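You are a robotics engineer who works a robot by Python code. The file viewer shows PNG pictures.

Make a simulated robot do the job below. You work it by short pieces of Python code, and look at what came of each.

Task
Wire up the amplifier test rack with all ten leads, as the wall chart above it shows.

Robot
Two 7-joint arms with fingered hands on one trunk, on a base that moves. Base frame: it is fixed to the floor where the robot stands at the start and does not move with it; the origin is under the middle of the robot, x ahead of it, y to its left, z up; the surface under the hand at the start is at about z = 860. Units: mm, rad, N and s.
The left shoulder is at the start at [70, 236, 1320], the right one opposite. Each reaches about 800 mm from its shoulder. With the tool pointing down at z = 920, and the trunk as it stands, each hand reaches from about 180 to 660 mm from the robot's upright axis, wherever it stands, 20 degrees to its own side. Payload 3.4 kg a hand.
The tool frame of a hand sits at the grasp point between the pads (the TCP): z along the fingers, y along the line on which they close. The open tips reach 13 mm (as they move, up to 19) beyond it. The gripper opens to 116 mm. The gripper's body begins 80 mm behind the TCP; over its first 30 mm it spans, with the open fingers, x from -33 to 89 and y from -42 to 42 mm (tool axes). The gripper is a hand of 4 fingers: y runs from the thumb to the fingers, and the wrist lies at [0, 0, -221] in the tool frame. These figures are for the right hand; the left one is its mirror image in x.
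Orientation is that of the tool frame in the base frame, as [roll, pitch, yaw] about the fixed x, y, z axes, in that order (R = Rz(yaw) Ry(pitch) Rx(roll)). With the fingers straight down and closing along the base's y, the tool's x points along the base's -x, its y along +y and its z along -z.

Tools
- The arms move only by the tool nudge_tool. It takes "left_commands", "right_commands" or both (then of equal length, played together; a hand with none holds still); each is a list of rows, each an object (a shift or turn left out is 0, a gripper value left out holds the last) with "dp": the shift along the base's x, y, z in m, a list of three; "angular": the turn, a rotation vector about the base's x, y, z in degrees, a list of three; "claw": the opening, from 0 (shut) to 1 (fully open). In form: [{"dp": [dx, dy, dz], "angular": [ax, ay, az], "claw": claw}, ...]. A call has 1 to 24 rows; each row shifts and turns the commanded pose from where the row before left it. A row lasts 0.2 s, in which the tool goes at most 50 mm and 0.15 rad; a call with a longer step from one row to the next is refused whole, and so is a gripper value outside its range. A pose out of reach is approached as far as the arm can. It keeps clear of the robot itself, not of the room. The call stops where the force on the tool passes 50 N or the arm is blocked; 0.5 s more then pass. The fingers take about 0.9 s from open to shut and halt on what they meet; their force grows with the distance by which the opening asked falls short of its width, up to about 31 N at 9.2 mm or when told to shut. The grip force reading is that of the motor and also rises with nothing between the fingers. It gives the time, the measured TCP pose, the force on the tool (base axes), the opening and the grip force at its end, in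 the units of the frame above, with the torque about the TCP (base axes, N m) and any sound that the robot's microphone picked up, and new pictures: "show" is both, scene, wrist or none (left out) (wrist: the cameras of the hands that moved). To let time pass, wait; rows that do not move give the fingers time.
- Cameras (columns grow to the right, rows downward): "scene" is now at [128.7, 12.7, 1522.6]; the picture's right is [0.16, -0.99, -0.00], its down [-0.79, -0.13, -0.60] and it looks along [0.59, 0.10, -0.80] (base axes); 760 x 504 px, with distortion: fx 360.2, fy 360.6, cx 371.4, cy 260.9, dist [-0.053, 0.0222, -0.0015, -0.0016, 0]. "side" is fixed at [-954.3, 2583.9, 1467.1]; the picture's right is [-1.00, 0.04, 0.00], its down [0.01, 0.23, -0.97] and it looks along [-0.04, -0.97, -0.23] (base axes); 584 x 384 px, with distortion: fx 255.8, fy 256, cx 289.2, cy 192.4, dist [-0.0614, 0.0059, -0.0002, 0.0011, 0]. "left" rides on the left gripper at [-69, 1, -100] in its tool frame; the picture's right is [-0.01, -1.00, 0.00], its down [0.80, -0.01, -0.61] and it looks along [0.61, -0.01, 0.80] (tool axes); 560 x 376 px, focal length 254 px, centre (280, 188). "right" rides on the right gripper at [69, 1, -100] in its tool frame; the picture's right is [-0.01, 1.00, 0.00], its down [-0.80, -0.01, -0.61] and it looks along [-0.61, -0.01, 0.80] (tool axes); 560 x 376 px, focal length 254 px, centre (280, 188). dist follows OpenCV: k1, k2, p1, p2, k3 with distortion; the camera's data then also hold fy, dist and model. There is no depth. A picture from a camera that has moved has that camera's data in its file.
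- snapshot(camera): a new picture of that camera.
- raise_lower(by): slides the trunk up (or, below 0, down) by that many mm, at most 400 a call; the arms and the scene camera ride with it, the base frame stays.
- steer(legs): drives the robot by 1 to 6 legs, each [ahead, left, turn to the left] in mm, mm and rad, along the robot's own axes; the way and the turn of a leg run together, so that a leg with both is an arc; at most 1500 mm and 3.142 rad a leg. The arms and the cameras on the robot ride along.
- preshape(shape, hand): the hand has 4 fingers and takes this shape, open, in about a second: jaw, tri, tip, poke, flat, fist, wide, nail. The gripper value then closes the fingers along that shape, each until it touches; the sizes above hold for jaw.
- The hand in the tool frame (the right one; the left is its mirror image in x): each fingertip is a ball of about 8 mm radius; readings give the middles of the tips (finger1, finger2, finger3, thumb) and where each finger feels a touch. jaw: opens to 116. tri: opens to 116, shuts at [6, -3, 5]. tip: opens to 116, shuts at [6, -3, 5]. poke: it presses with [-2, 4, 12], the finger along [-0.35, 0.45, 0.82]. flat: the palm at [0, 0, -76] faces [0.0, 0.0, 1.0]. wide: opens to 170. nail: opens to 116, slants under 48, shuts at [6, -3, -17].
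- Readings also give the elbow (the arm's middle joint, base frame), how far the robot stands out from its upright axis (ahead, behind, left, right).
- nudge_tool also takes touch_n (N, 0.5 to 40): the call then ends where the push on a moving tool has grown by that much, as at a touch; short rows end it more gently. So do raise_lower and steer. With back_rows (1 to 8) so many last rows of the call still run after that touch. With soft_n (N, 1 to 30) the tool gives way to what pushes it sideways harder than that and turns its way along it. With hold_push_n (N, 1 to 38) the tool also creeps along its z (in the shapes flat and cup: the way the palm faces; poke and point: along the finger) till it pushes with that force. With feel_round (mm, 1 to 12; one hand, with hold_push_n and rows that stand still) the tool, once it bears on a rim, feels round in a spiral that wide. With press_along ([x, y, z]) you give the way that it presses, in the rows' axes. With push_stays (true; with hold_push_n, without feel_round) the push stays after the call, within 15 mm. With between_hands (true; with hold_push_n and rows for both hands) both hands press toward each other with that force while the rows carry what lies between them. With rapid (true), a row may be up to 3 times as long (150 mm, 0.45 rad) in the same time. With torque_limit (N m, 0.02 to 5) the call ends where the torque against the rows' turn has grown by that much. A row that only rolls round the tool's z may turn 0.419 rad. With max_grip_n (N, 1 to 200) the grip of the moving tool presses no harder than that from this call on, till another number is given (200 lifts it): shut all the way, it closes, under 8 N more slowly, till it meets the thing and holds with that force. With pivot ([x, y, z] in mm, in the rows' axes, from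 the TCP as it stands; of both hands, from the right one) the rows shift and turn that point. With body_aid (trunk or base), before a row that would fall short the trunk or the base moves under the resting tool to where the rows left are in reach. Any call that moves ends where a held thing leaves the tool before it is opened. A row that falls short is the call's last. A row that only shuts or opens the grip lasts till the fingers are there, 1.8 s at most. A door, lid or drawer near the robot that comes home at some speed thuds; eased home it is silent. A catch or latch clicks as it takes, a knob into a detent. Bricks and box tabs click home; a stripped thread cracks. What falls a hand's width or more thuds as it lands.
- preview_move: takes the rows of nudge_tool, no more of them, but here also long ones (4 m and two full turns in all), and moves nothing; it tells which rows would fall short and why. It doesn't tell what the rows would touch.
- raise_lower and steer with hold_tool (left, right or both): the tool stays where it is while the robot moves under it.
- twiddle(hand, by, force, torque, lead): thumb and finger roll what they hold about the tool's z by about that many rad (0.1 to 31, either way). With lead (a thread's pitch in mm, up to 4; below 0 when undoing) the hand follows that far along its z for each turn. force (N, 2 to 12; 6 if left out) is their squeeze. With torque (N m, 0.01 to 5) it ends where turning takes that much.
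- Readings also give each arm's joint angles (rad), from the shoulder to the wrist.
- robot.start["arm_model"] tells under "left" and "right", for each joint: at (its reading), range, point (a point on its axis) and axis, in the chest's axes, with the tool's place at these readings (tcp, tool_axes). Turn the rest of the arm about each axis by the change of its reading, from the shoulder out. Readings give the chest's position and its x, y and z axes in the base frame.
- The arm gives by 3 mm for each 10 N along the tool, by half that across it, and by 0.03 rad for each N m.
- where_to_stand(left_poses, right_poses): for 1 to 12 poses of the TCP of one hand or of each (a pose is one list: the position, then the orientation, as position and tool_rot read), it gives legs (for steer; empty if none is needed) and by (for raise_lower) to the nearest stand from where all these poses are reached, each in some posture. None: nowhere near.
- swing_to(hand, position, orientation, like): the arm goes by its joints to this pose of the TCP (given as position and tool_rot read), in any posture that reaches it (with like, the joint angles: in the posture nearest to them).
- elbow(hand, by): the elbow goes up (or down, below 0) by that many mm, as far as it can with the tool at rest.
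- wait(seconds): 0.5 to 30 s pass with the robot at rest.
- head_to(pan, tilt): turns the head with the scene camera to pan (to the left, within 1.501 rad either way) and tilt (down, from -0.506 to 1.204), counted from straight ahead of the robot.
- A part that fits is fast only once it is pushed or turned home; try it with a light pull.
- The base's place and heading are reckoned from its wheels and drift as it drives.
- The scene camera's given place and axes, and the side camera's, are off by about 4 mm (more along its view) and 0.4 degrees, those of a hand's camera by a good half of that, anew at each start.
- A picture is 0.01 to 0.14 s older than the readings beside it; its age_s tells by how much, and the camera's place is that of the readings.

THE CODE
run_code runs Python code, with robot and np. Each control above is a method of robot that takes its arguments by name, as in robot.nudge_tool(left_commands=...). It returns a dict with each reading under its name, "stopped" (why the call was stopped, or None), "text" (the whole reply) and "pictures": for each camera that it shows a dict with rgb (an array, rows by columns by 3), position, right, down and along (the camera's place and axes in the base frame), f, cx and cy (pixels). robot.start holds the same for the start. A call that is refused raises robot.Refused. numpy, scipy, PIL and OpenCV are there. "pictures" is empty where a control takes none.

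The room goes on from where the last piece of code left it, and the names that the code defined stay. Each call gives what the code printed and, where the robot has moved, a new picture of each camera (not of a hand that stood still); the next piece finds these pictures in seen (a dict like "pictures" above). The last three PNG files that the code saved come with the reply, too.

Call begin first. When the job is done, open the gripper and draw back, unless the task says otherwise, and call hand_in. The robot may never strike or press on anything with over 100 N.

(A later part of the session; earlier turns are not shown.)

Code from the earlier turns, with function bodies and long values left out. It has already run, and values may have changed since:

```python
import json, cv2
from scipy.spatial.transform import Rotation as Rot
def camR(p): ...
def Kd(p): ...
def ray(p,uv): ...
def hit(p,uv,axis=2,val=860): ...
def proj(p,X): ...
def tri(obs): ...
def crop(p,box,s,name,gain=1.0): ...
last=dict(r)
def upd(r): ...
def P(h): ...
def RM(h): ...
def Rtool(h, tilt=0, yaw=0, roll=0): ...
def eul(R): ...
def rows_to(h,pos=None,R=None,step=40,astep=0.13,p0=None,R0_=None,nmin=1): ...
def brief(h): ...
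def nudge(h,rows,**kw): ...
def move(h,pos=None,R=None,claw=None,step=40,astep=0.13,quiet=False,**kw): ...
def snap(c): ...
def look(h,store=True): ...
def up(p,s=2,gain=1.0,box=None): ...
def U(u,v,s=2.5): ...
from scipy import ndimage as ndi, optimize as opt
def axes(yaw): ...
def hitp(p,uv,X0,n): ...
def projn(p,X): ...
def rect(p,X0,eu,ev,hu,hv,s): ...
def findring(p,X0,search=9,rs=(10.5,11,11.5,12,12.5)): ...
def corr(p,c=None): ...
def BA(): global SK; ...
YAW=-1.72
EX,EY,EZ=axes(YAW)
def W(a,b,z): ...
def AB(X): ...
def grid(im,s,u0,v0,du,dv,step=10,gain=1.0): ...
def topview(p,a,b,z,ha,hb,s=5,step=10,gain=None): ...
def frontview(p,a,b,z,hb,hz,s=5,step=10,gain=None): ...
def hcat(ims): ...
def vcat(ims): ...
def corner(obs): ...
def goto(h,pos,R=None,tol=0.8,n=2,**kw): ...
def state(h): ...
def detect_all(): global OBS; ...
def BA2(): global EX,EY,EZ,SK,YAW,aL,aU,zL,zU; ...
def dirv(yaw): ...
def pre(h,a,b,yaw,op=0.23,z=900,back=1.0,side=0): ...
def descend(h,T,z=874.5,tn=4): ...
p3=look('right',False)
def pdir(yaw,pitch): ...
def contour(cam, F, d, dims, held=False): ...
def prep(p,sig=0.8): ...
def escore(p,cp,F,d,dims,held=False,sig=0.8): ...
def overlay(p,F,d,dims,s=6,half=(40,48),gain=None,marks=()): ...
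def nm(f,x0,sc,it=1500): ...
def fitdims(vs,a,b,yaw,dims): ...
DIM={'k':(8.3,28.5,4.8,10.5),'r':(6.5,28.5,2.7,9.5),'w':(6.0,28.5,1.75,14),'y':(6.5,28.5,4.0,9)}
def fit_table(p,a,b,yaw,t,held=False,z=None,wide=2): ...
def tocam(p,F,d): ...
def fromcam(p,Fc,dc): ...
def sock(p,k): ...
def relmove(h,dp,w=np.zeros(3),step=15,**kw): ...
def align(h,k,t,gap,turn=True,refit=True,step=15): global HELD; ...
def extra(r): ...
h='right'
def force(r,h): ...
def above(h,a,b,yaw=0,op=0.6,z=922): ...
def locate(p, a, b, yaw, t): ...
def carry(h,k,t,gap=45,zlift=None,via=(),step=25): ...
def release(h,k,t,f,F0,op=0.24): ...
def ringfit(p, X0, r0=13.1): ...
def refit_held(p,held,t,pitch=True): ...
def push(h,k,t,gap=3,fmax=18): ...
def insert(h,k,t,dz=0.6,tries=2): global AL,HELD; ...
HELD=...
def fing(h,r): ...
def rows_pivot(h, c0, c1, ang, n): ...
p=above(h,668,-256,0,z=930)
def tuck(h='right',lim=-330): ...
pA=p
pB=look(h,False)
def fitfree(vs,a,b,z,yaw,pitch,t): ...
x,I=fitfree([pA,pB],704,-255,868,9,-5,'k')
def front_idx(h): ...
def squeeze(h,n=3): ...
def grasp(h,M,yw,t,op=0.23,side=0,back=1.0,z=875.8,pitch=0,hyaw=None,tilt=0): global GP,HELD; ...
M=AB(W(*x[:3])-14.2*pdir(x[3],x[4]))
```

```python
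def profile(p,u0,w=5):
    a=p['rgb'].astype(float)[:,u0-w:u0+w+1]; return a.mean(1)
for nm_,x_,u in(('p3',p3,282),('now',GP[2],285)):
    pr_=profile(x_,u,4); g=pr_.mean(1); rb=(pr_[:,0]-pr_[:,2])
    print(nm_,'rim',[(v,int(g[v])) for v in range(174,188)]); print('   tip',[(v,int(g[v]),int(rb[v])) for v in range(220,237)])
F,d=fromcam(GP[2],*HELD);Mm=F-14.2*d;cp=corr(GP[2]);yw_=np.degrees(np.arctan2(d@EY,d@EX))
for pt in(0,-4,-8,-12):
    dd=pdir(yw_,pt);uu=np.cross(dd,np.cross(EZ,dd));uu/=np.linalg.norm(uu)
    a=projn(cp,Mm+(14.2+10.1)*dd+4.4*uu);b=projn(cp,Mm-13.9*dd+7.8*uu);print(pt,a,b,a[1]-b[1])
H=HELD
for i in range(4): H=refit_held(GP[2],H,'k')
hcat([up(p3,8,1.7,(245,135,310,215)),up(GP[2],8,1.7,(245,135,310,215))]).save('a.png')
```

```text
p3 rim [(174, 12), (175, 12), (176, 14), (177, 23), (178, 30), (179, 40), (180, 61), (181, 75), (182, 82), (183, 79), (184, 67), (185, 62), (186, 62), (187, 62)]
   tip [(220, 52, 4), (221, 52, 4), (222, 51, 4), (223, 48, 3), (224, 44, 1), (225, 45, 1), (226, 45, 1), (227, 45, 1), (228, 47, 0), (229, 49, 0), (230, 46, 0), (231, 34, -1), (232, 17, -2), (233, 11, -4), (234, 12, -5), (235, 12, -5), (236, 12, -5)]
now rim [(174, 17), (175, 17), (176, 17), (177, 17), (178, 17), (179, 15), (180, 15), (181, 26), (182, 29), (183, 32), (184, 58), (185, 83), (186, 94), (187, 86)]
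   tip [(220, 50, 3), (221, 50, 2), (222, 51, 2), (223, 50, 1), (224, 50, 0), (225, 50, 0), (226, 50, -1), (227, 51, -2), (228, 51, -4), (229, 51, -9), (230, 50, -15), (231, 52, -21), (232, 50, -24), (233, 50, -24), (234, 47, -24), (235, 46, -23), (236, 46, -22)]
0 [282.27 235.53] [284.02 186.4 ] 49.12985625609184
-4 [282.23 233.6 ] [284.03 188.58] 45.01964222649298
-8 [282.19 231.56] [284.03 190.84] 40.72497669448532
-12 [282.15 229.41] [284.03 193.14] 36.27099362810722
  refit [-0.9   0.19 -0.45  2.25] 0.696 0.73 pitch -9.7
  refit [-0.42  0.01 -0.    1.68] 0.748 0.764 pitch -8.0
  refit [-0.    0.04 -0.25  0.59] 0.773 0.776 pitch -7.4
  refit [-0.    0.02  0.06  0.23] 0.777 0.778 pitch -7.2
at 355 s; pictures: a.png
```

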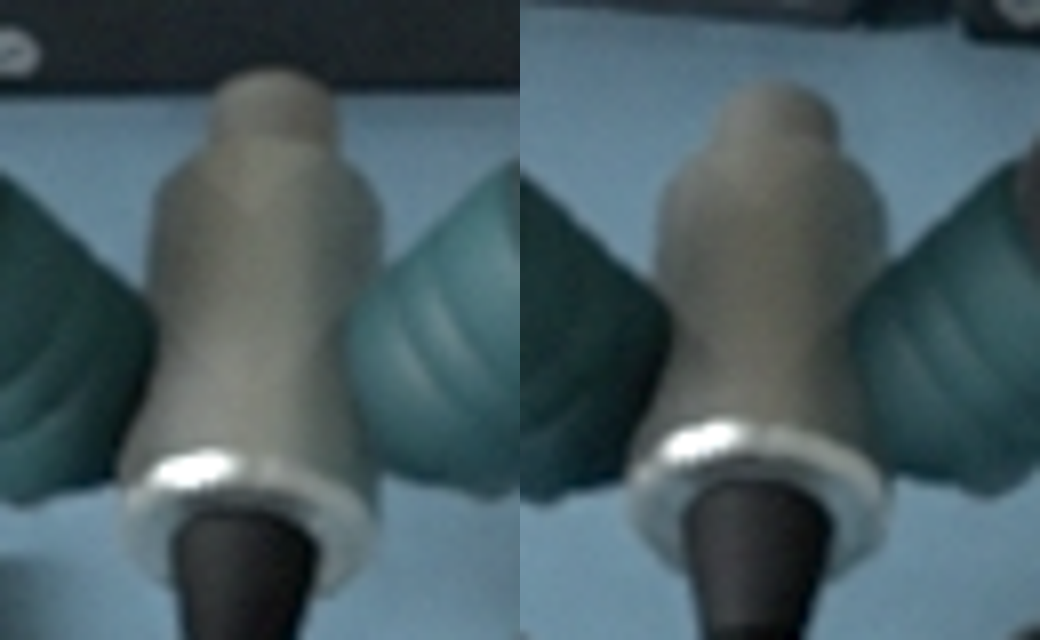

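```python
def rimscore(p,cp,F,d,dims):
    if 'RG' not in p:
        g=np.sqrt(p['rgb'].astype(float).mean(2)+5); p['RG']=-ndi.gaussian_filter(g,1.1,order=(2,0))
    v=cp['position']-F; v=v-(v@d)*d; u=v/np.linalg.norm(v); s=np.cross(d,u); a=np.radians(np.linspace(-40,40,9))
    uv=projn(cp,F-(dims[1]-0.4)*d+(dims[0]-0.5)*(np.cos(a)[:,None]*u+np.sin(a)[:,None]*s))
    return ndi.map_coordinates(p['RG'],uv.T[::-1],order=1).mean()
def refit_held(p,held,t,pitch=True):
    cp=corr(p);F,d=fromcam(p,*held);dims=DIM[t];zt=p['Rt'][:,2];s=np.cross(d,zt);s/=np.linalg.norm(s);M=F-14.2*d
    dh=np.cross(zt,s)
    def mk(x):
        d2=Rot.from_rotvec(-zt*np.radians(x[2])-s*np.radians(x[3])).apply(d); return M+x[0]*dh+x[1]*s+14.2*d2,d2
    def sc(F,d): return escore(p,cp,F,d,dims,True)+(0.15*rimscore(p,cp,F,d,dims) if t=='k' else 0)
    s0=sc(F,d);best=None
    for x0 in([0,0,0,0],[0,0,0,3],[0,0,0,-3],[-1.5,0,0,0],[-1.5,0,0,6]):
        r=nm(lambda x:-sc(*mk(x))+(0.0005 if pitch else 1)*x[3]**2+0.002*x[0]**2,x0,[.7,.5,1.5,2],200)
        if best is None or r.fun<best.fun: best=r
    F2,d2=mk(best.x)
    print('  refit',best.x,round(s0,3),round(-best.fun,3),'pitch',round(np.degrees(np.arcsin(d2[2])),1)); return tocam(p,F2,d2)
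def setz(p,held,zt):
    # slide the plug along the camera ray until its middle has tool z = zt
    cp=corr(p);F,d=fromcam(p,*held);M=F-14.2*d;v=M-cp['position'];z=p['Rt'][:,2]
    M2=M+v*(zt-(M-p['tcp'])@z)/(v@z); return tocam(p,M2+14.2*d,d)
HELD=setz(GP[2],HELD,5.4)
for i in range(2): HELD=refit_held(GP[2],HELD,'k')
ok=carry(h,'WATT_OUT','k'); squeeze(h)
q=look(h,False); HELD=refit_held(q,HELD,'k')
hcat([overlay(x_,*fromcam(x_,*HELD),DIM['k'],6,gain=2) for x_ in(GP[2],q)]).save('a.png')
```

```text
refit [-1.82  0.48 -1.2   7.81] 0.67 0.876 pitch -4.1
  refit [0.14 0.   0.01 0.48] 0.913 0.914 pitch -3.7
right ab [ 736.89 -291.23 1002.9 ] rotErr [ 0.21  0.17 -0.07] F [ 0.   1.2 -0.4] w 0.0 g 31.1 elb [425.1, -306.9, 1163.4] 
  front gap 26.1 mid 2.1 z 3.6 | rear gap 11.1 | contacts [-17.87   9.6    3.97 -19.27  -7.27   4.03] 3
  refit [-0.    0.   -0.02  0.41] 0.922 0.925 pitch -3.5
at 359 s; pictures: scene, right, side, a.png
```

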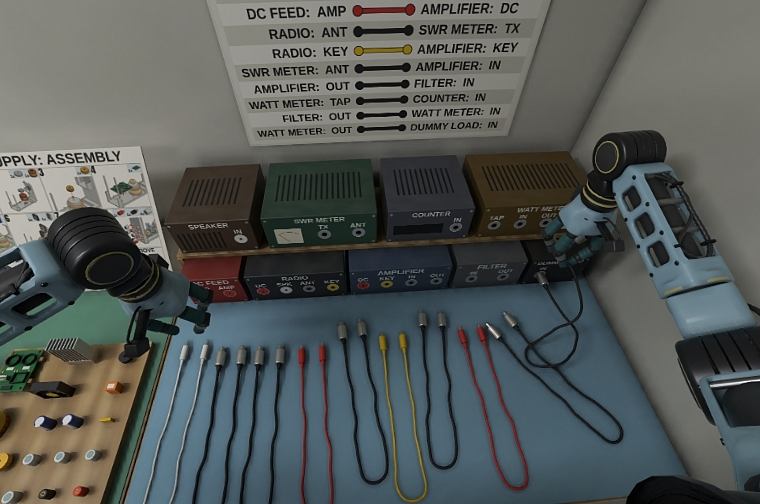

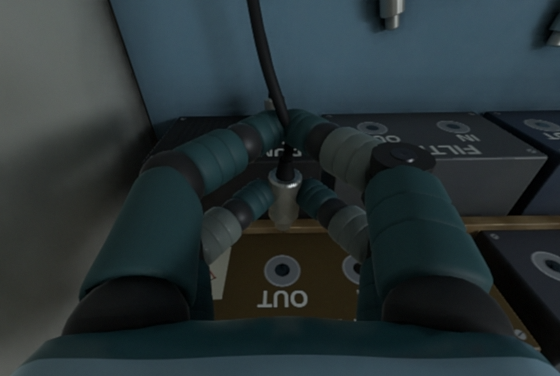

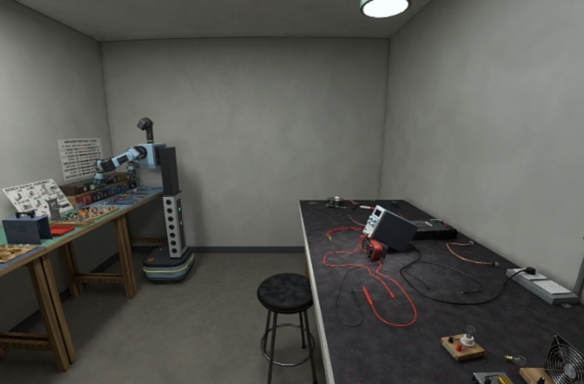

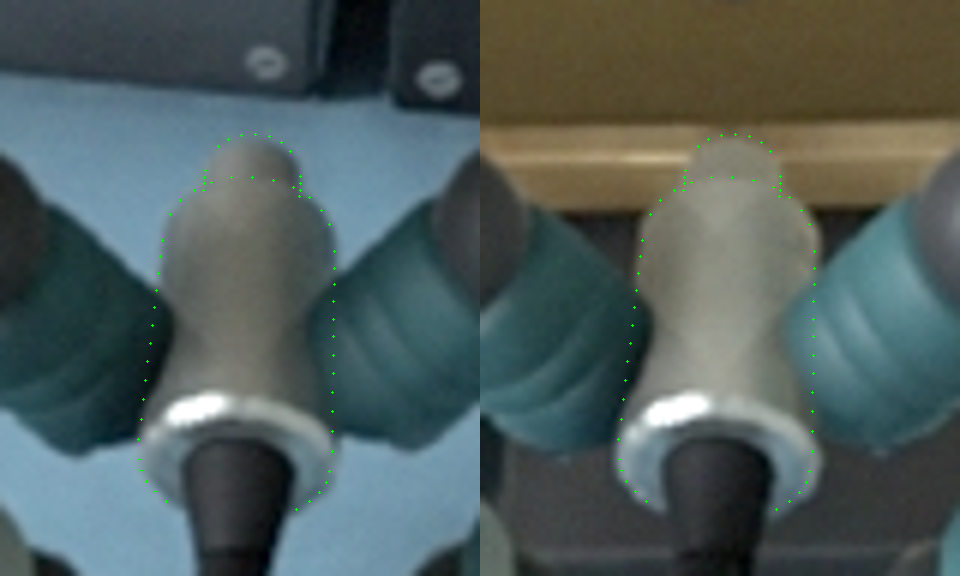

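```python
DIM['k']=(8.3,28.5,4.8,10.0)
def rimshift(ref,img,uv):
    u,v=int(uv[0]),int(uv[1])
    f=lambda a:cv2.cvtColor(a,cv2.COLOR_RGB2LAB).astype(np.float32)
    T=f(ref)[v-8:v+11,u-11:u+12];I=f(img)[v-20:v+23,u-19:u+20]
    m=cv2.matchTemplate(I,T,cv2.TM_CCOEFF_NORMED);j,i=np.unravel_index(m.argmax(),m.shape)
    return i-8,j-12,m.max()
def push(h,k,t,gap=3,fmax=19):
    cmd=-gap;snapd=False;log=[];res='full';last_f=0
    r=nudge(h,[{},{},{}]);F0=force(r,h);dep=cmd
    q=look(h,False);F,d=fromcam(q,*HELD);uv=projn(corr(q),F-28*d+3*EZ);Lp=DIM[t][3]
    for i in range(28):
        st=1.5 if (snapd or dep<2.5) else 2.0
        r=nudge(h,[{'dp':(EX*st/1000).tolist()},{},{}],show='wrist');cmd+=st
        Fm=force(r,h)-F0;dep=cmd+Fm[0]/2.2
        sh=rimshift(q['rgb'],r['pictures'][h]['rgb'],uv)
        log.append('%.1f:%.0f(%.0f,%.0f)'%(dep,-Fm[0],Fm[1],Fm[2])+('[%d,%d]'%sh[:2] if sh[0] or sh[1] else ''))
        if 'heard' in r['text']: snapd=snapd or 'snap' in r['text'] or 'click' in r['text']
        if r['stopped'] or 'out of reach' in r['text']: res='stop';break
        if not snapd and (max(abs(sh[0]),abs(sh[1]))>=(3 if dep<4 else 4)): res='slip';break
        if not snapd and ((-Fm[0]>4.5 and dep<1.5) or (-Fm[0]>7 and dep<3)): res='miss';break
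        if snapd and -Fm[0]>12 and last_f<-Fm[0]: res='home';break
        if -Fm[0]>fmax or dep>Lp+6: res='home' if snapd else 'hard';break
        last_f=-Fm[0]
    print('  push',res,' '.join(log)); return res,-Fm[0],F0
HELD=refit_held(q,HELD,'k')
insert(h,'WATT_OUT','k',dz=0.6)
```

```text
refit [ 0.1  -0.   -0.01  0.38] 0.923 0.925 pitch -3.1
  refit [ 0. -0. -0. -0.] 0.908 0.908 pitch -3.1
  align: tip-sock [-42.48   0.69  -1.34] sock-SK [-0.   -0.94 -0.94] ring True turn [-0.09 -3.07  2.92]
  align: tip-sock [-24.1   -0.3   -0.47] sock-SK [ 0.   -0.83 -0.21] ring True turn [ 0.    0.16 -0.  ]
  align: tip-sock [-19.19   0.04   0.4 ] sock-SK [-0.   -2.02 -0.02] ring True turn [0. 0. 0.]
  near [-4.98 -0.11  0.99]
  >> heard: snap
  push home -1.6:0(0,-0) 0.1:-0(-0,0) 1.8:-1(0,0) 2.7:1(0,1) 4.1:2(1,1) 5.2:4(0,1)[1,-1] 6.2:6(0,1)[0,-1] 7.0:9(0,2)[0,-1] 8.3:10(0,2)[0,-1] 10.5:9(1,1)[0,-1] 11.8:9(-0,2)[0,-1] 12.4:11(1,0)[0,-1] 11.5:16(1,-0)[1,-2]
  pull test [-4.7  3.3] moved -0.3
right ab [ 757.8  -294.72 1050.5 ] rotErr [ 0.02 -2.81  2.87] F [-0.8  0.3 -0.5] w 28.6 g 0.1 elb [445.1, -309.7, 1180.8]
at 383 s; pictures: scene, right, side, b.png
```

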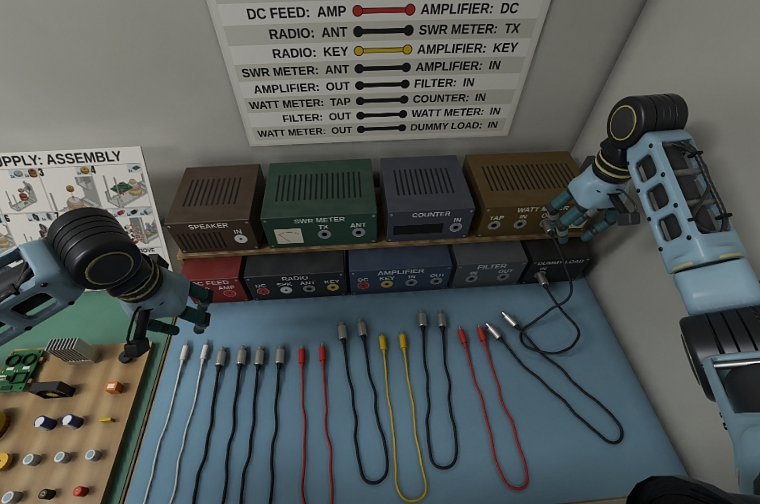

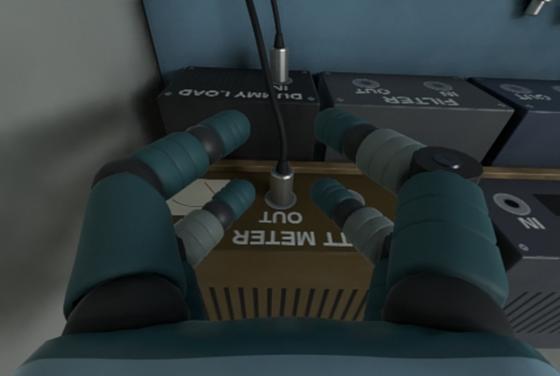

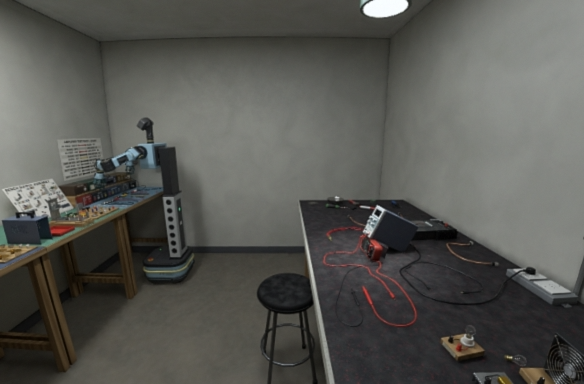

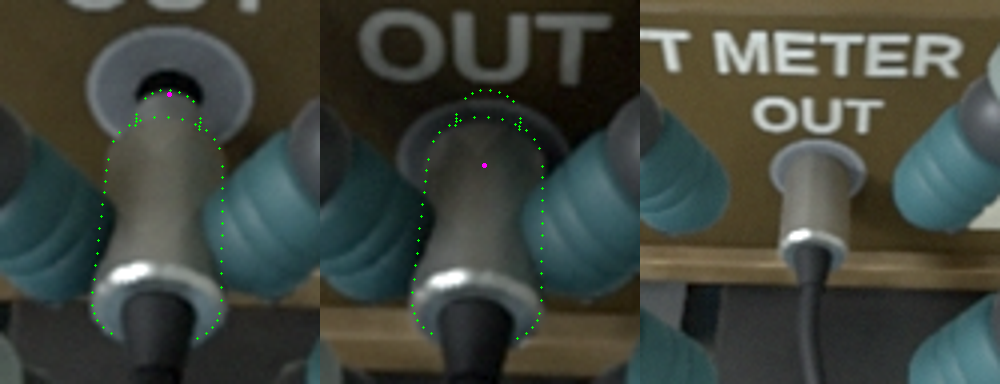

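```python
move(h,W(670,-200,1050),Rtool(h,0,YAW),quiet=True); tuck()
p=above(h,675,-205,10,z=930)
M,yw,I=locate(p,675,-207,10,'k')
hcat([I,topview(p,650,-190,868,70,90,4)]).save('a.png')
```

```text
elbow [395.9, -328.1, 1161.4]
right ab [ 652.42 -208.39  930.  ] rotErr [-0.22  0.16  9.97] F [ 0.5  0.  -0.3] w 68.3 g 0.1 elb [359.9, -341.6, 1160.3] 
plug mid [ 673.77 -209.42  869.5 ] yaw 28.8 score 0.78
at 388 s; pictures: scene, right, side, a.png
```

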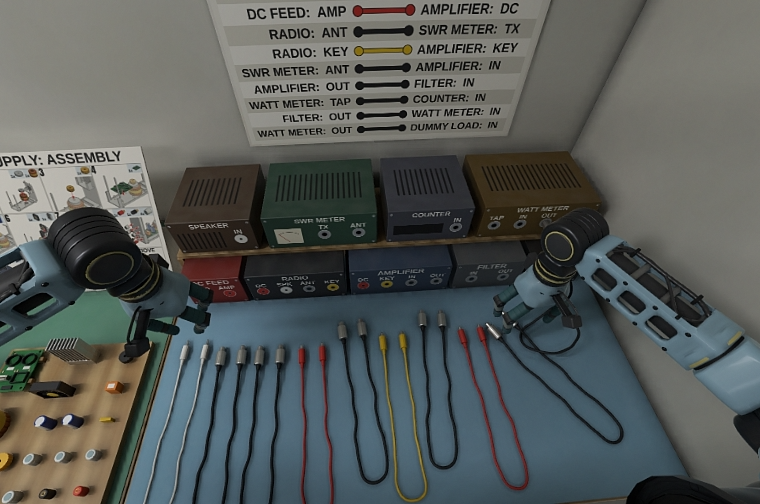

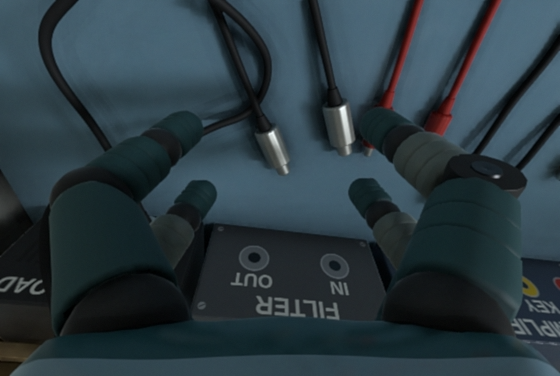

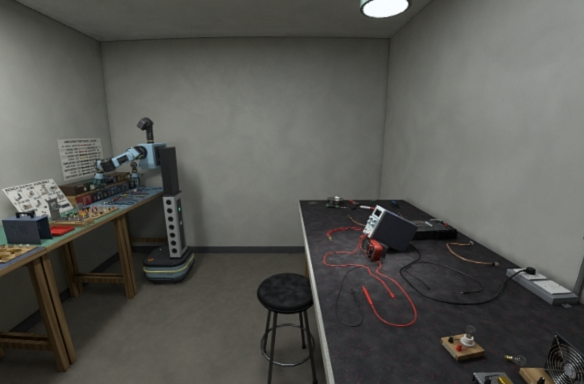

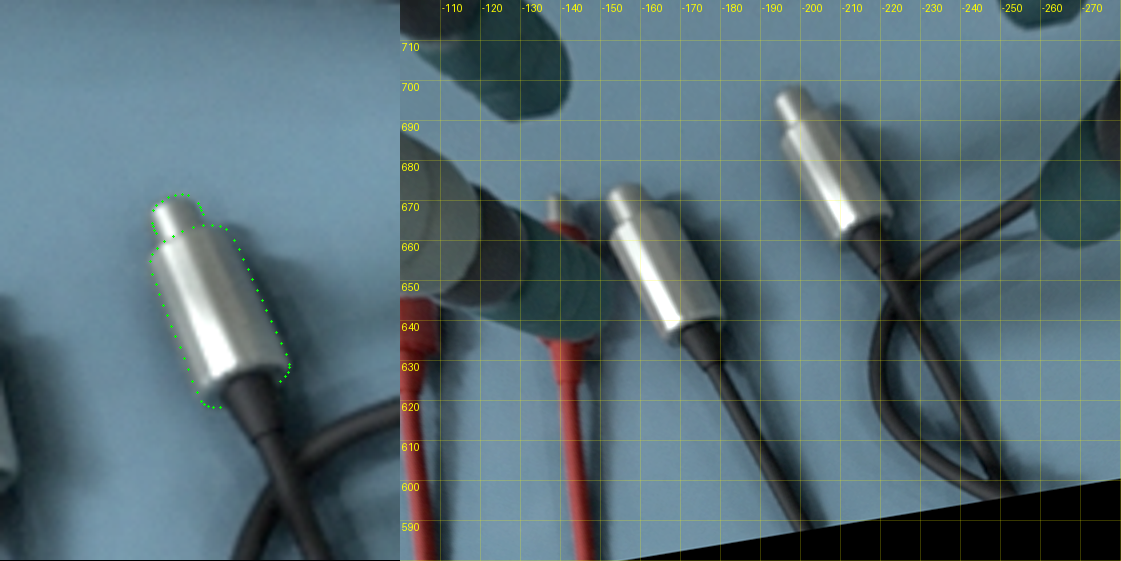

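```python
CLAW={'k':0.055,'r':0.035,'y':0.035,'w':0.025}; ZOFF={'right':1.2,'left':1.2}
def grasp(h,M,yw,t,op=0.23,side=0,back=1.0,z=875.8,pitch=0,hyaw=None,tilt=0,lift=32):
    global HELD,GP
    hy=yw if hyaw is None else hyaw
    d=dirv(hy);R=Rtool(h,tilt,YAW+hy);fx=np.array([-19. if h=='right' else 19.,0,4.5])
    T=W(M[0],M[1],z-4.5)-back*d+side*np.cross(EZ,d)-R@fx; zt=T[2]
    goto(h,np.array([T[0],T[1],zt+24]),R,claw=op)
    if h=='right': tuck(lim=-350)
    r=descend(h,T,zt)
    g1=look(h,False)
    if r['stopped'] and P(h)[2]>zt+2.5:
        print('BLOCKED'); up(g1,3,1.5,(130,100,430,376)).save('a.png'); return False
    r=nudge(h,[{'claw':CLAW[t]},{},{}],max_grip_n=200)
    g2=look(h,False)
    cp=corr(g2);dims=DIM[t];zm=M[2];best=None
    M0=g2['tcp']+g2['Rt']@(fx+np.array([0,np.array(last[h+'_fingertips'])[1:3,1].mean(),0]))+back*d
    for da in(-2,0,2):
        for y0 in set((yw,hy)):
            x=np.array([M0@EX+da,M0@EY,y0])
            for sig in(1.5,0.8):
                s=nm(lambda x:-escore(g2,cp,W(x[0],x[1],zm)+14.2*pdir(x[2],pitch),pdir(x[2],pitch),dims,True,sig),x,[1,1,2],150);x=s.x
            if best is None or s.fun<best.fun: best=s
    x=best.x;dd=pdir(x[2],pitch);F=W(x[0],x[1],zm)+14.2*dd;mt=(F-14.2*dd-g2['tcp'])@g2['Rt']
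    print('  mid in tool',mt,'yaw in hand',round(x[2]-hy,1),'score',round(-best.fun,2))
    HELD=tocam(g2,F,dd)
    nudge(h,[{'dp':[0,0,lift/4000]}]*4); g3=look(h,False); GP=(g1,g2,g3); c,gap=squeeze(h,4)
    if c is not None:
        zc=c[:,2].mean()+ZOFF[h]; print('  z by touch',round(zc,1),'grip',last[h+'_grip_force']); HELD=setz(g3,HELD,(zc+mt[2])/2)
    HELD=refit_held(g3,HELD,t)
    hcat([up(g1,2,1.5,(150,130,410,370)),overlay(g2,F,dd,DIM[t],5),overlay(g3,*fromcam(g3,*HELD),DIM[t],5)]).save('a.png')
    return c is not None and gap<2*dims[0]+11.5
print(grasp(h,M+np.array([0.5,0,0.7]),28.8,'k',op=0.22,z=876.6,pitch=-3,hyaw=24))
```

```text
right ab [ 654.4  -217.93  874.7 ] rotErr [-0.09 -0.02 24.24] F [0.1 0.9 0.2] w 26.0 g 0.0 elb [360.7, -335.9, 1151.0] 
  mid in tool [-20.     1.62   4.92] yaw in hand -0.1 score 0.81
  front gap 29.2 mid 0.5 z 5.2 | rear gap 18.9 | contacts [-18.05   7.88   4.78 -19.1   -8.02   5.8 ] 4
  z by touch 6.5 grip 0.5
  refit [-0.64  0.01 -1.56 -0.27] 0.762 0.846 pitch -3.3
False
at 401 s; pictures: scene, right, side, a.png
```

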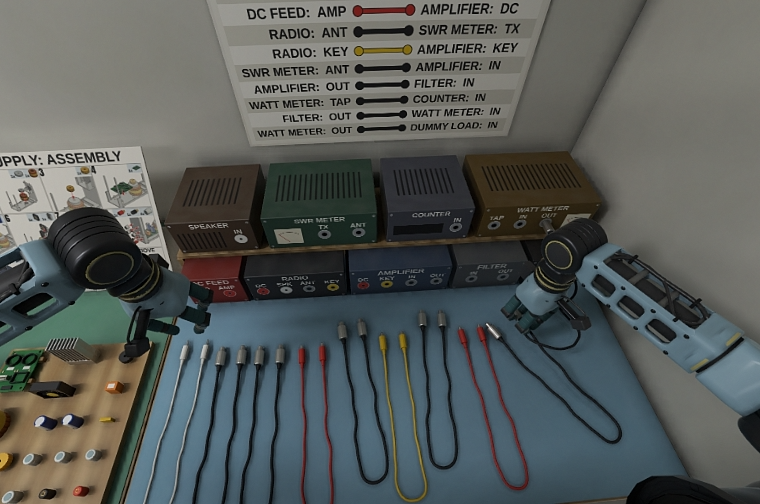

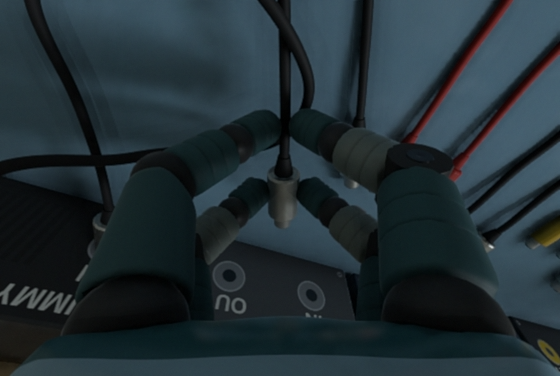

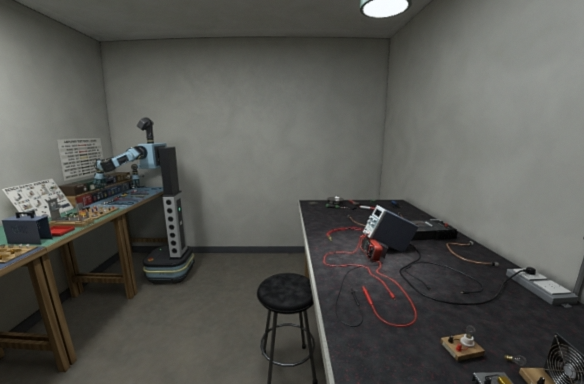

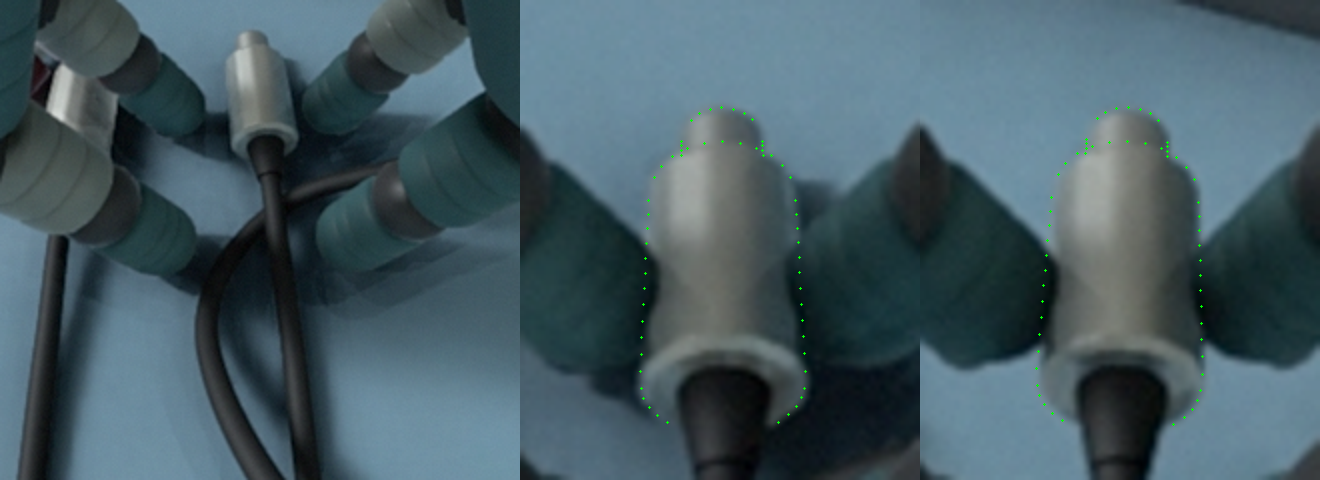

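```python
move(h,W(680,-211,904),Rtool(h,0,YAW+5),step=10,quiet=True)
q1=look(h,False)
up(q1,3,1.8,(150,130,410,376)).save('a.png'); squeeze(h)
```

```text
front gap 29.2 mid 0.5 z 5.2 | rear gap 18.9 | contacts [-17.93   7.8    5.03 -18.93  -7.23   6.  ] 3
at 406 s; pictures: scene, right, side, a.png
```

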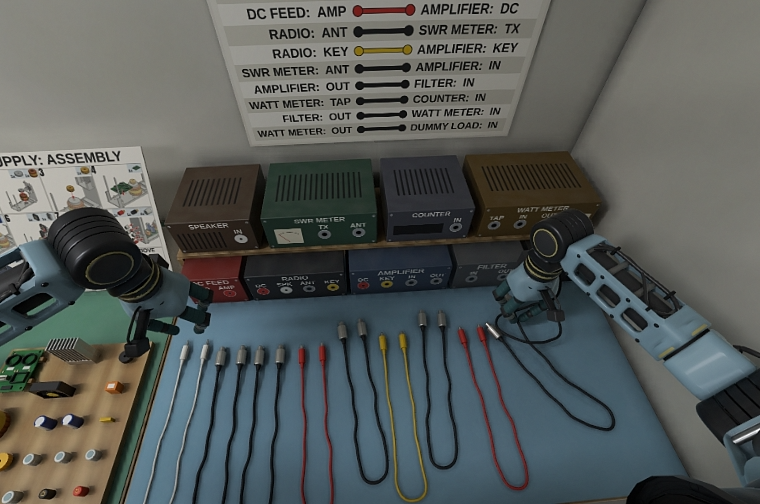

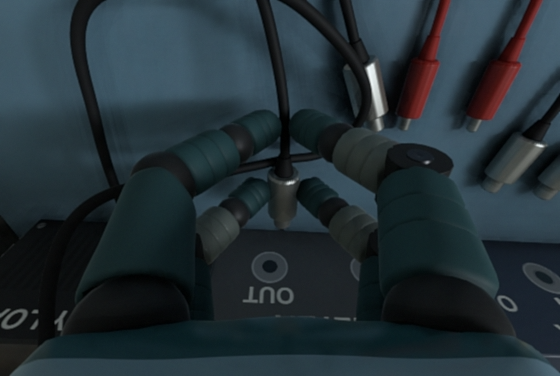

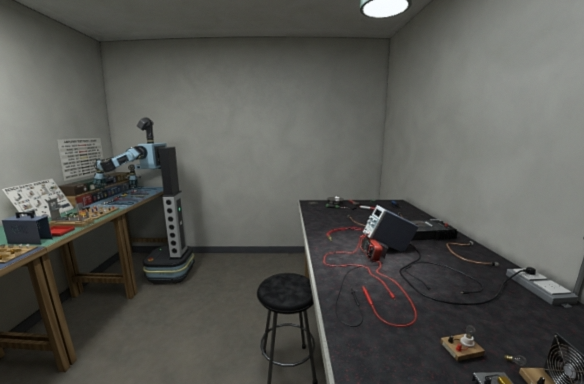

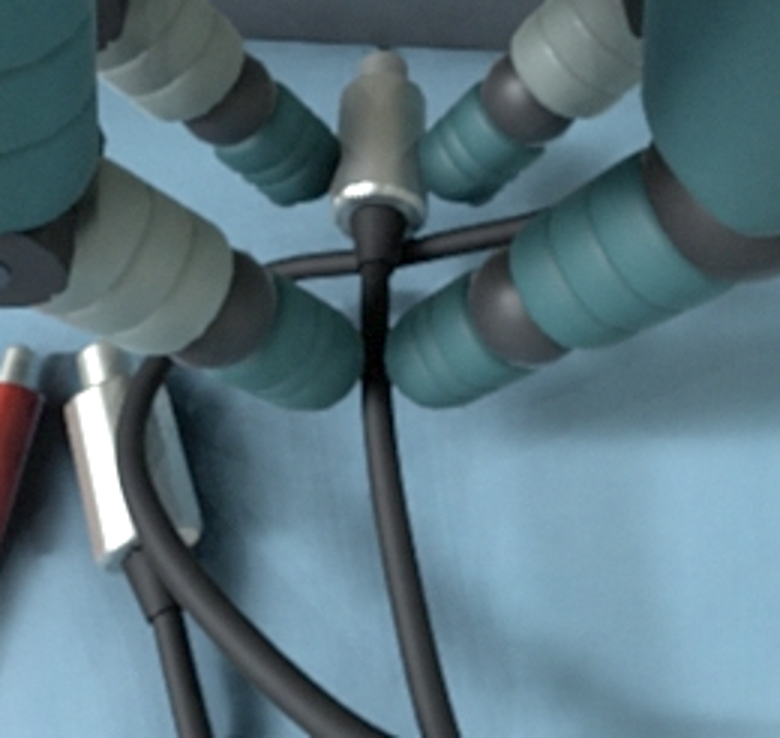

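```python
nudge(h,[{'claw':0.0},{},{}],max_grip_n=200); c,gap=squeeze(h,4); print(last[h+'_grip_force'])
q=look(h,False); HELD=refit_held(q,HELD,'k'); overlay(q,*fromcam(q,*HELD),DIM['k'],5).save('a.png')
if c is not None and gap<27.5:
    if carry(h,'FIL_OUT','k'): insert(h,'FIL_OUT','k')
```

```text
front gap 25.0 mid 0.4 z 5.1 | rear gap 15.2 | contacts [-17.77   8.65   5.02 -19.07  -6.9    5.08] 4
31.3
  refit [ 0.47  0.25 -0.42 -0.87] 0.772 0.885 pitch -4.2
right ab [ 680.1  -210.67  903.  ] rotErr [0.03 0.   4.81] F [0.3 0.  0.4] w 4.2 g 30.5 elb [380.4, -323.4, 1146.4] 
  refit [-0.05  0.02 -0.22 -0.08] 0.893 0.893 pitch -4.3
  align: tip-sock [-41.69   5.6   -0.32] sock-SK [-0.   -1.09  0.33] ring True turn [-0.13 -4.32 -2.41]
  align: tip-sock [-25.28  -1.18   1.75] sock-SK [ 0.   -0.9  -0.99] ring True turn [-0.   -0.06 -0.04]
  align: tip-sock [-18.91  -0.22  -0.63] sock-SK [-0.   -0.15 -0.65] ring True turn [0. 0. 0.]
  near [-3.65  1.32  0.26]
  >> heard: snap
  push home -1.8:1(-1,0) -0.5:1(-0,0)[1,0] 0.3:3(-0,1)[1,0] 1.0:4(-0,0)[1,0] 2.3:5(0,-0)[1,0] 2.9:7(-1,-0)[1,0] 3.5:10(-1,-0)[1,0] 4.3:12(-1,1)[1,0] 7.7:9(-1,1)[1,0] 8.1:12(-1,2)[1,0] 8.2:15(0,2)[1,0]
  pull test [-5.1  0.4  3.6] moved -0.4
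right ab [ 695.49 -213.62  947.9 ] rotErr [-0.07 -4.47  2.46] F [ 0.  -0.1 -0.4] w 27.9 g 0.0 elb [380.7, -331.4, 1158.8]
at 439 s; pictures: scene, right, side, a.png, b.png
```

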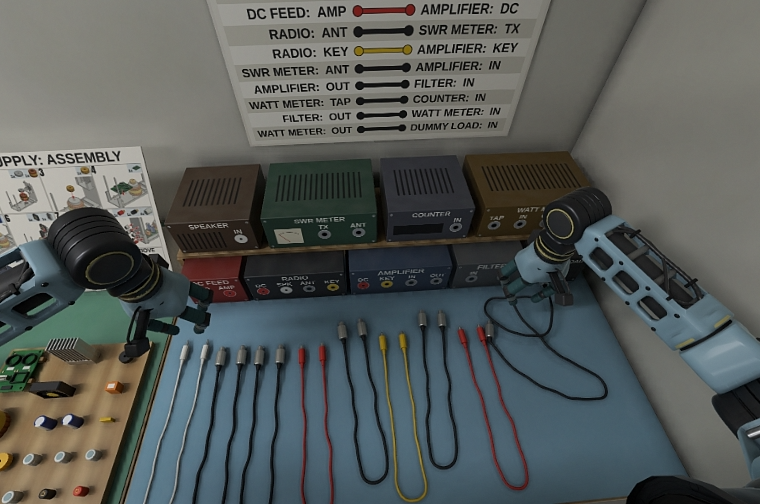

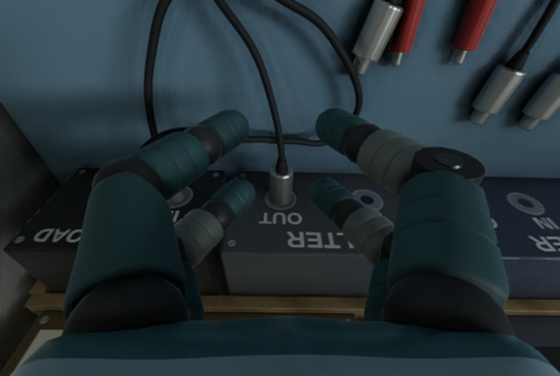

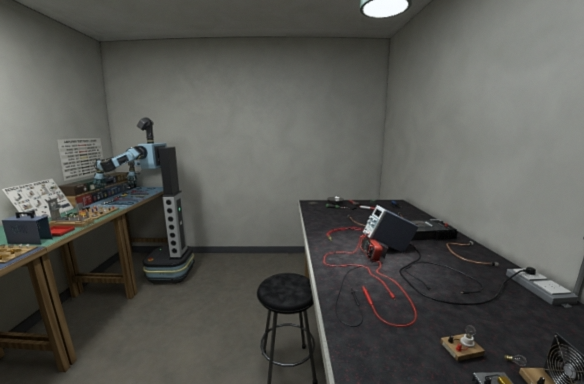

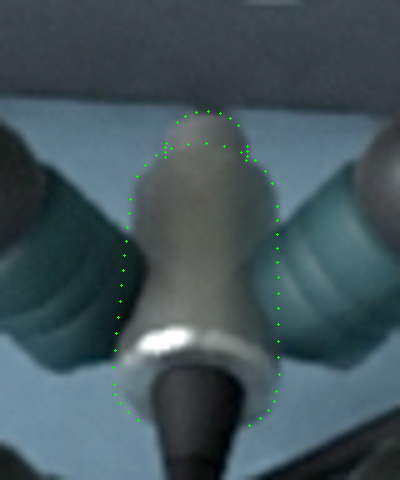

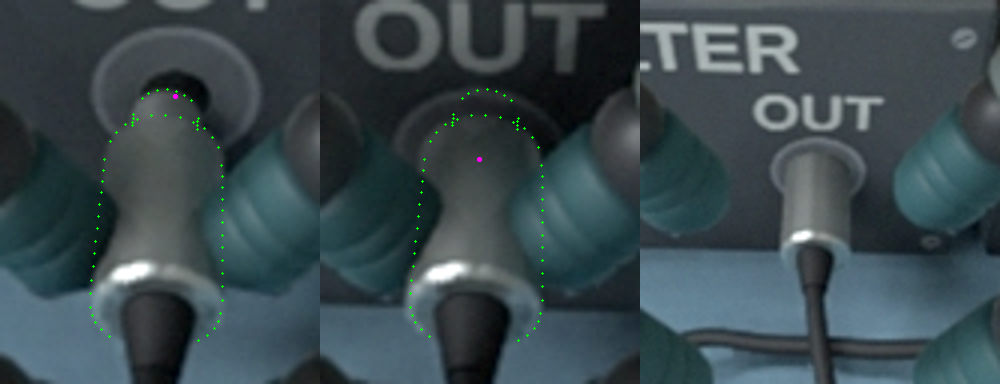

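```python
CLAW={'k':0,'r':0,'y':0,'w':0}
move(h,W(620,-150,950),Rtool(h,0,YAW),claw=0.9,quiet=True); tuck(); p=look(h,False)
move(h,W(640,-120,950),Rtool(h,0,YAW-60),quiet=True); pB=look(h,False); state(h)
hcat([topview(p,660,-160,868,85,90,4),up(pB,2,1.6,(120,50,450,376))]).save('a.png')
```

```text
elbow [342.8, -289.3, 1103.4]
right ab [ 640.8  -119.69  951.  ] rotErr [  0.03   0.12 -59.77] F [-0.2 -0.5  0.1] w 103.7 g 0.1 elb [375.0, -289.8, 1112.3]
at 444 s; pictures: scene, right, side, a.png
```

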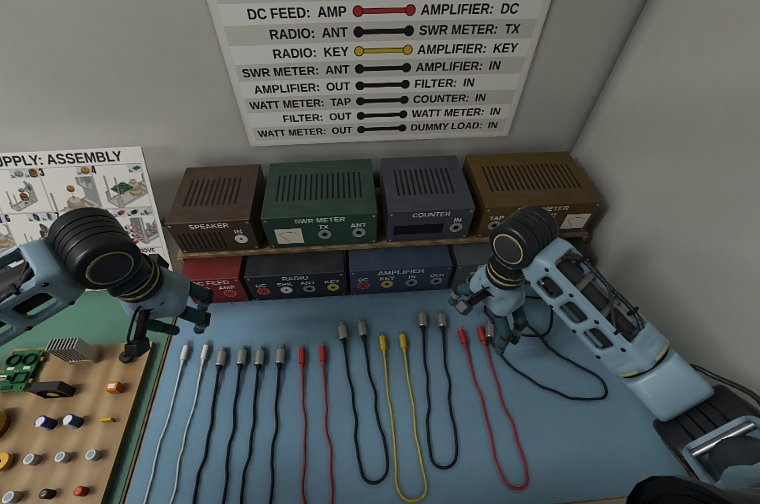

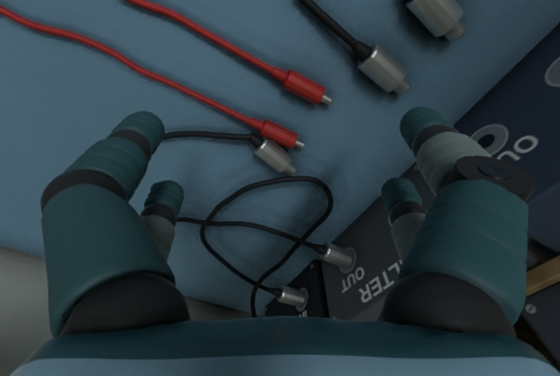

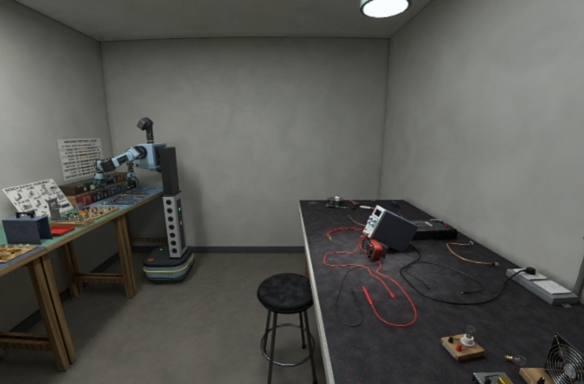

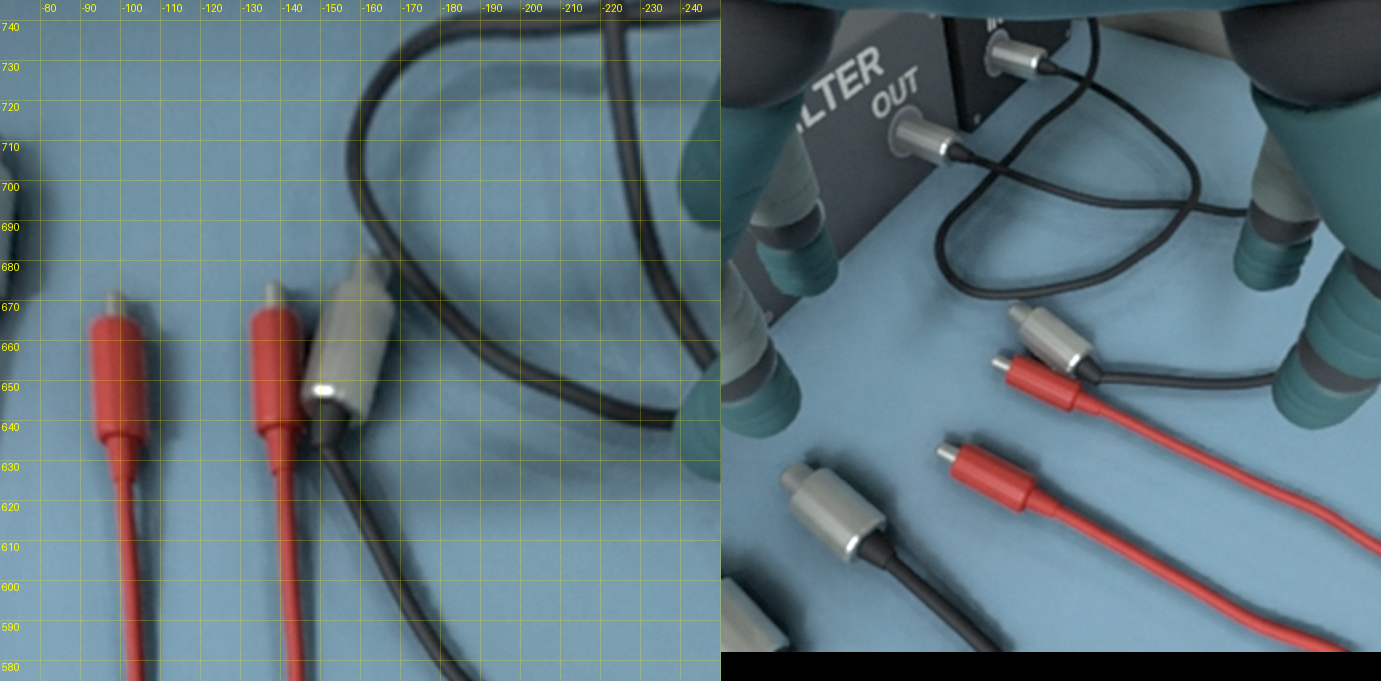

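```python
def cordgrab(h,a,b,yaw,op=0.14,z=873.6,grip=12):
    # a,b: middle between the two finger pairs
    goto(h,W(a,b,900),Rtool(h,0,YAW+yaw),claw=op)
    if h=='right': tuck(lim=-350)
    descend(h,W(a,b,900),z,3); g1=look(h,False)
    r=nudge(h,[{'claw':0.0},{}],max_grip_n=grip); fing(h,r); g2=look(h,False)
    return g1,g2
move(h,W(590,-170,950),Rtool(h,0,YAW),quiet=True); tuck()
g1,g2=cordgrab(h,577,-180,30)
nudge(h,[{'dp':[0,0,0.003]}])
relmove(h,-50*EX-30*EY,step=8); g3=look(h,False); state(h)
hcat([up(x_,1.8,1.7,(140,80,420,376)) for x_ in(g1,g2,g3)]).save('a.png')
```

```text
elbow [315.8, -328.3, 1131.0]
right ab [ 576.97 -180.69  875.4 ] rotErr [-0.19  0.13 30.08] F [-0.6  0.   1.1] w 15.9 g 0.1 elb [304.2, -339.9, 1143.5] 
  touch None tips [[18.8, 5.8, 6.1], [-19.4, 7.6, 6.1], [-19.9, -3.7, 6.2], [18.5, -4.2, 7.2]] g 12.6 w 0.0
right ab [ 526.37 -212.1   875.7 ] rotErr [-0.26  0.18 30.14] F [0.2 0.7 0. ] w 0.0 g 12.2 elb [265.5, -371.7, 1183.3]
at 459 s; pictures: scene, right, side, a.png
```

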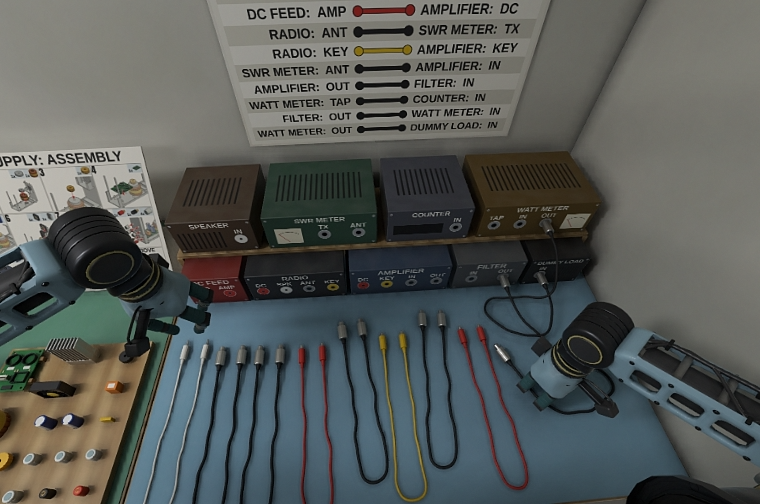

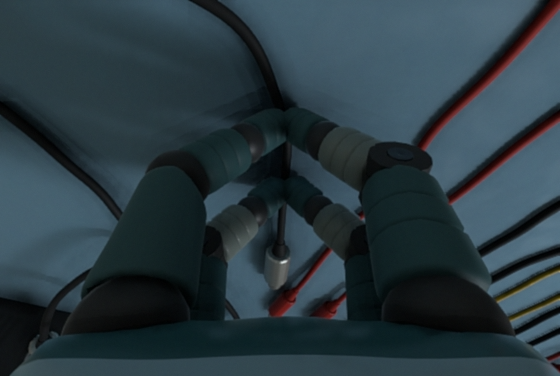

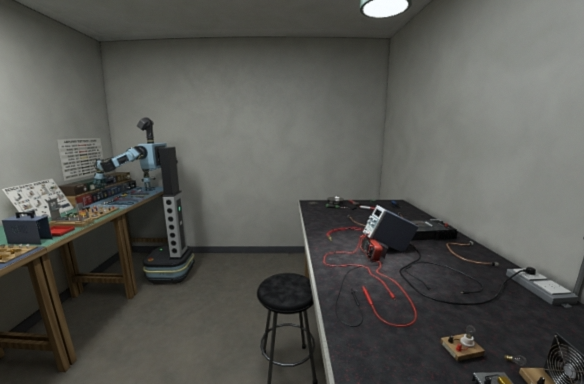

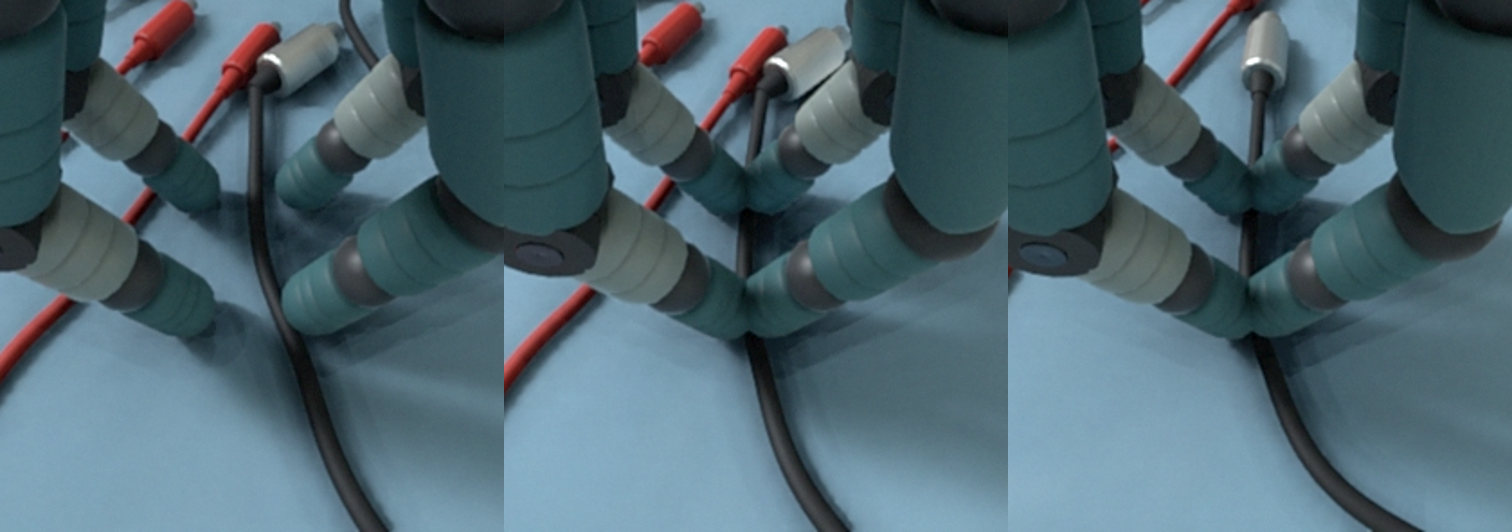

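```python
print(last['stands out']); tuck()
nudge(h,[{'claw':0.15},{}]); relmove(h,45*EZ)
p=above(h,607,-172,20,z=925); tuck()
M,yw,I=locate(p,607,-170,27,'k')
hcat([I,topview(p,600,-170,868,65,70,4)]).save('a.png')
```

```text
[464.0, 263.0, 547.0, 552.0]
  elbow [237.6, -341.3, 1147.9]
right ab [ 587.19 -177.79  925.1 ] rotErr [-0.15 -0.02 20.28] F [-0.4 -0.8 -0.4] w 69.2 g 0.0 elb [301.7, -318.3, 1121.5] 
plug mid [ 604.33 -152.54  869.5 ] yaw 21.6 score 0.82
at 465 s; pictures: scene, right, side, a.png
```

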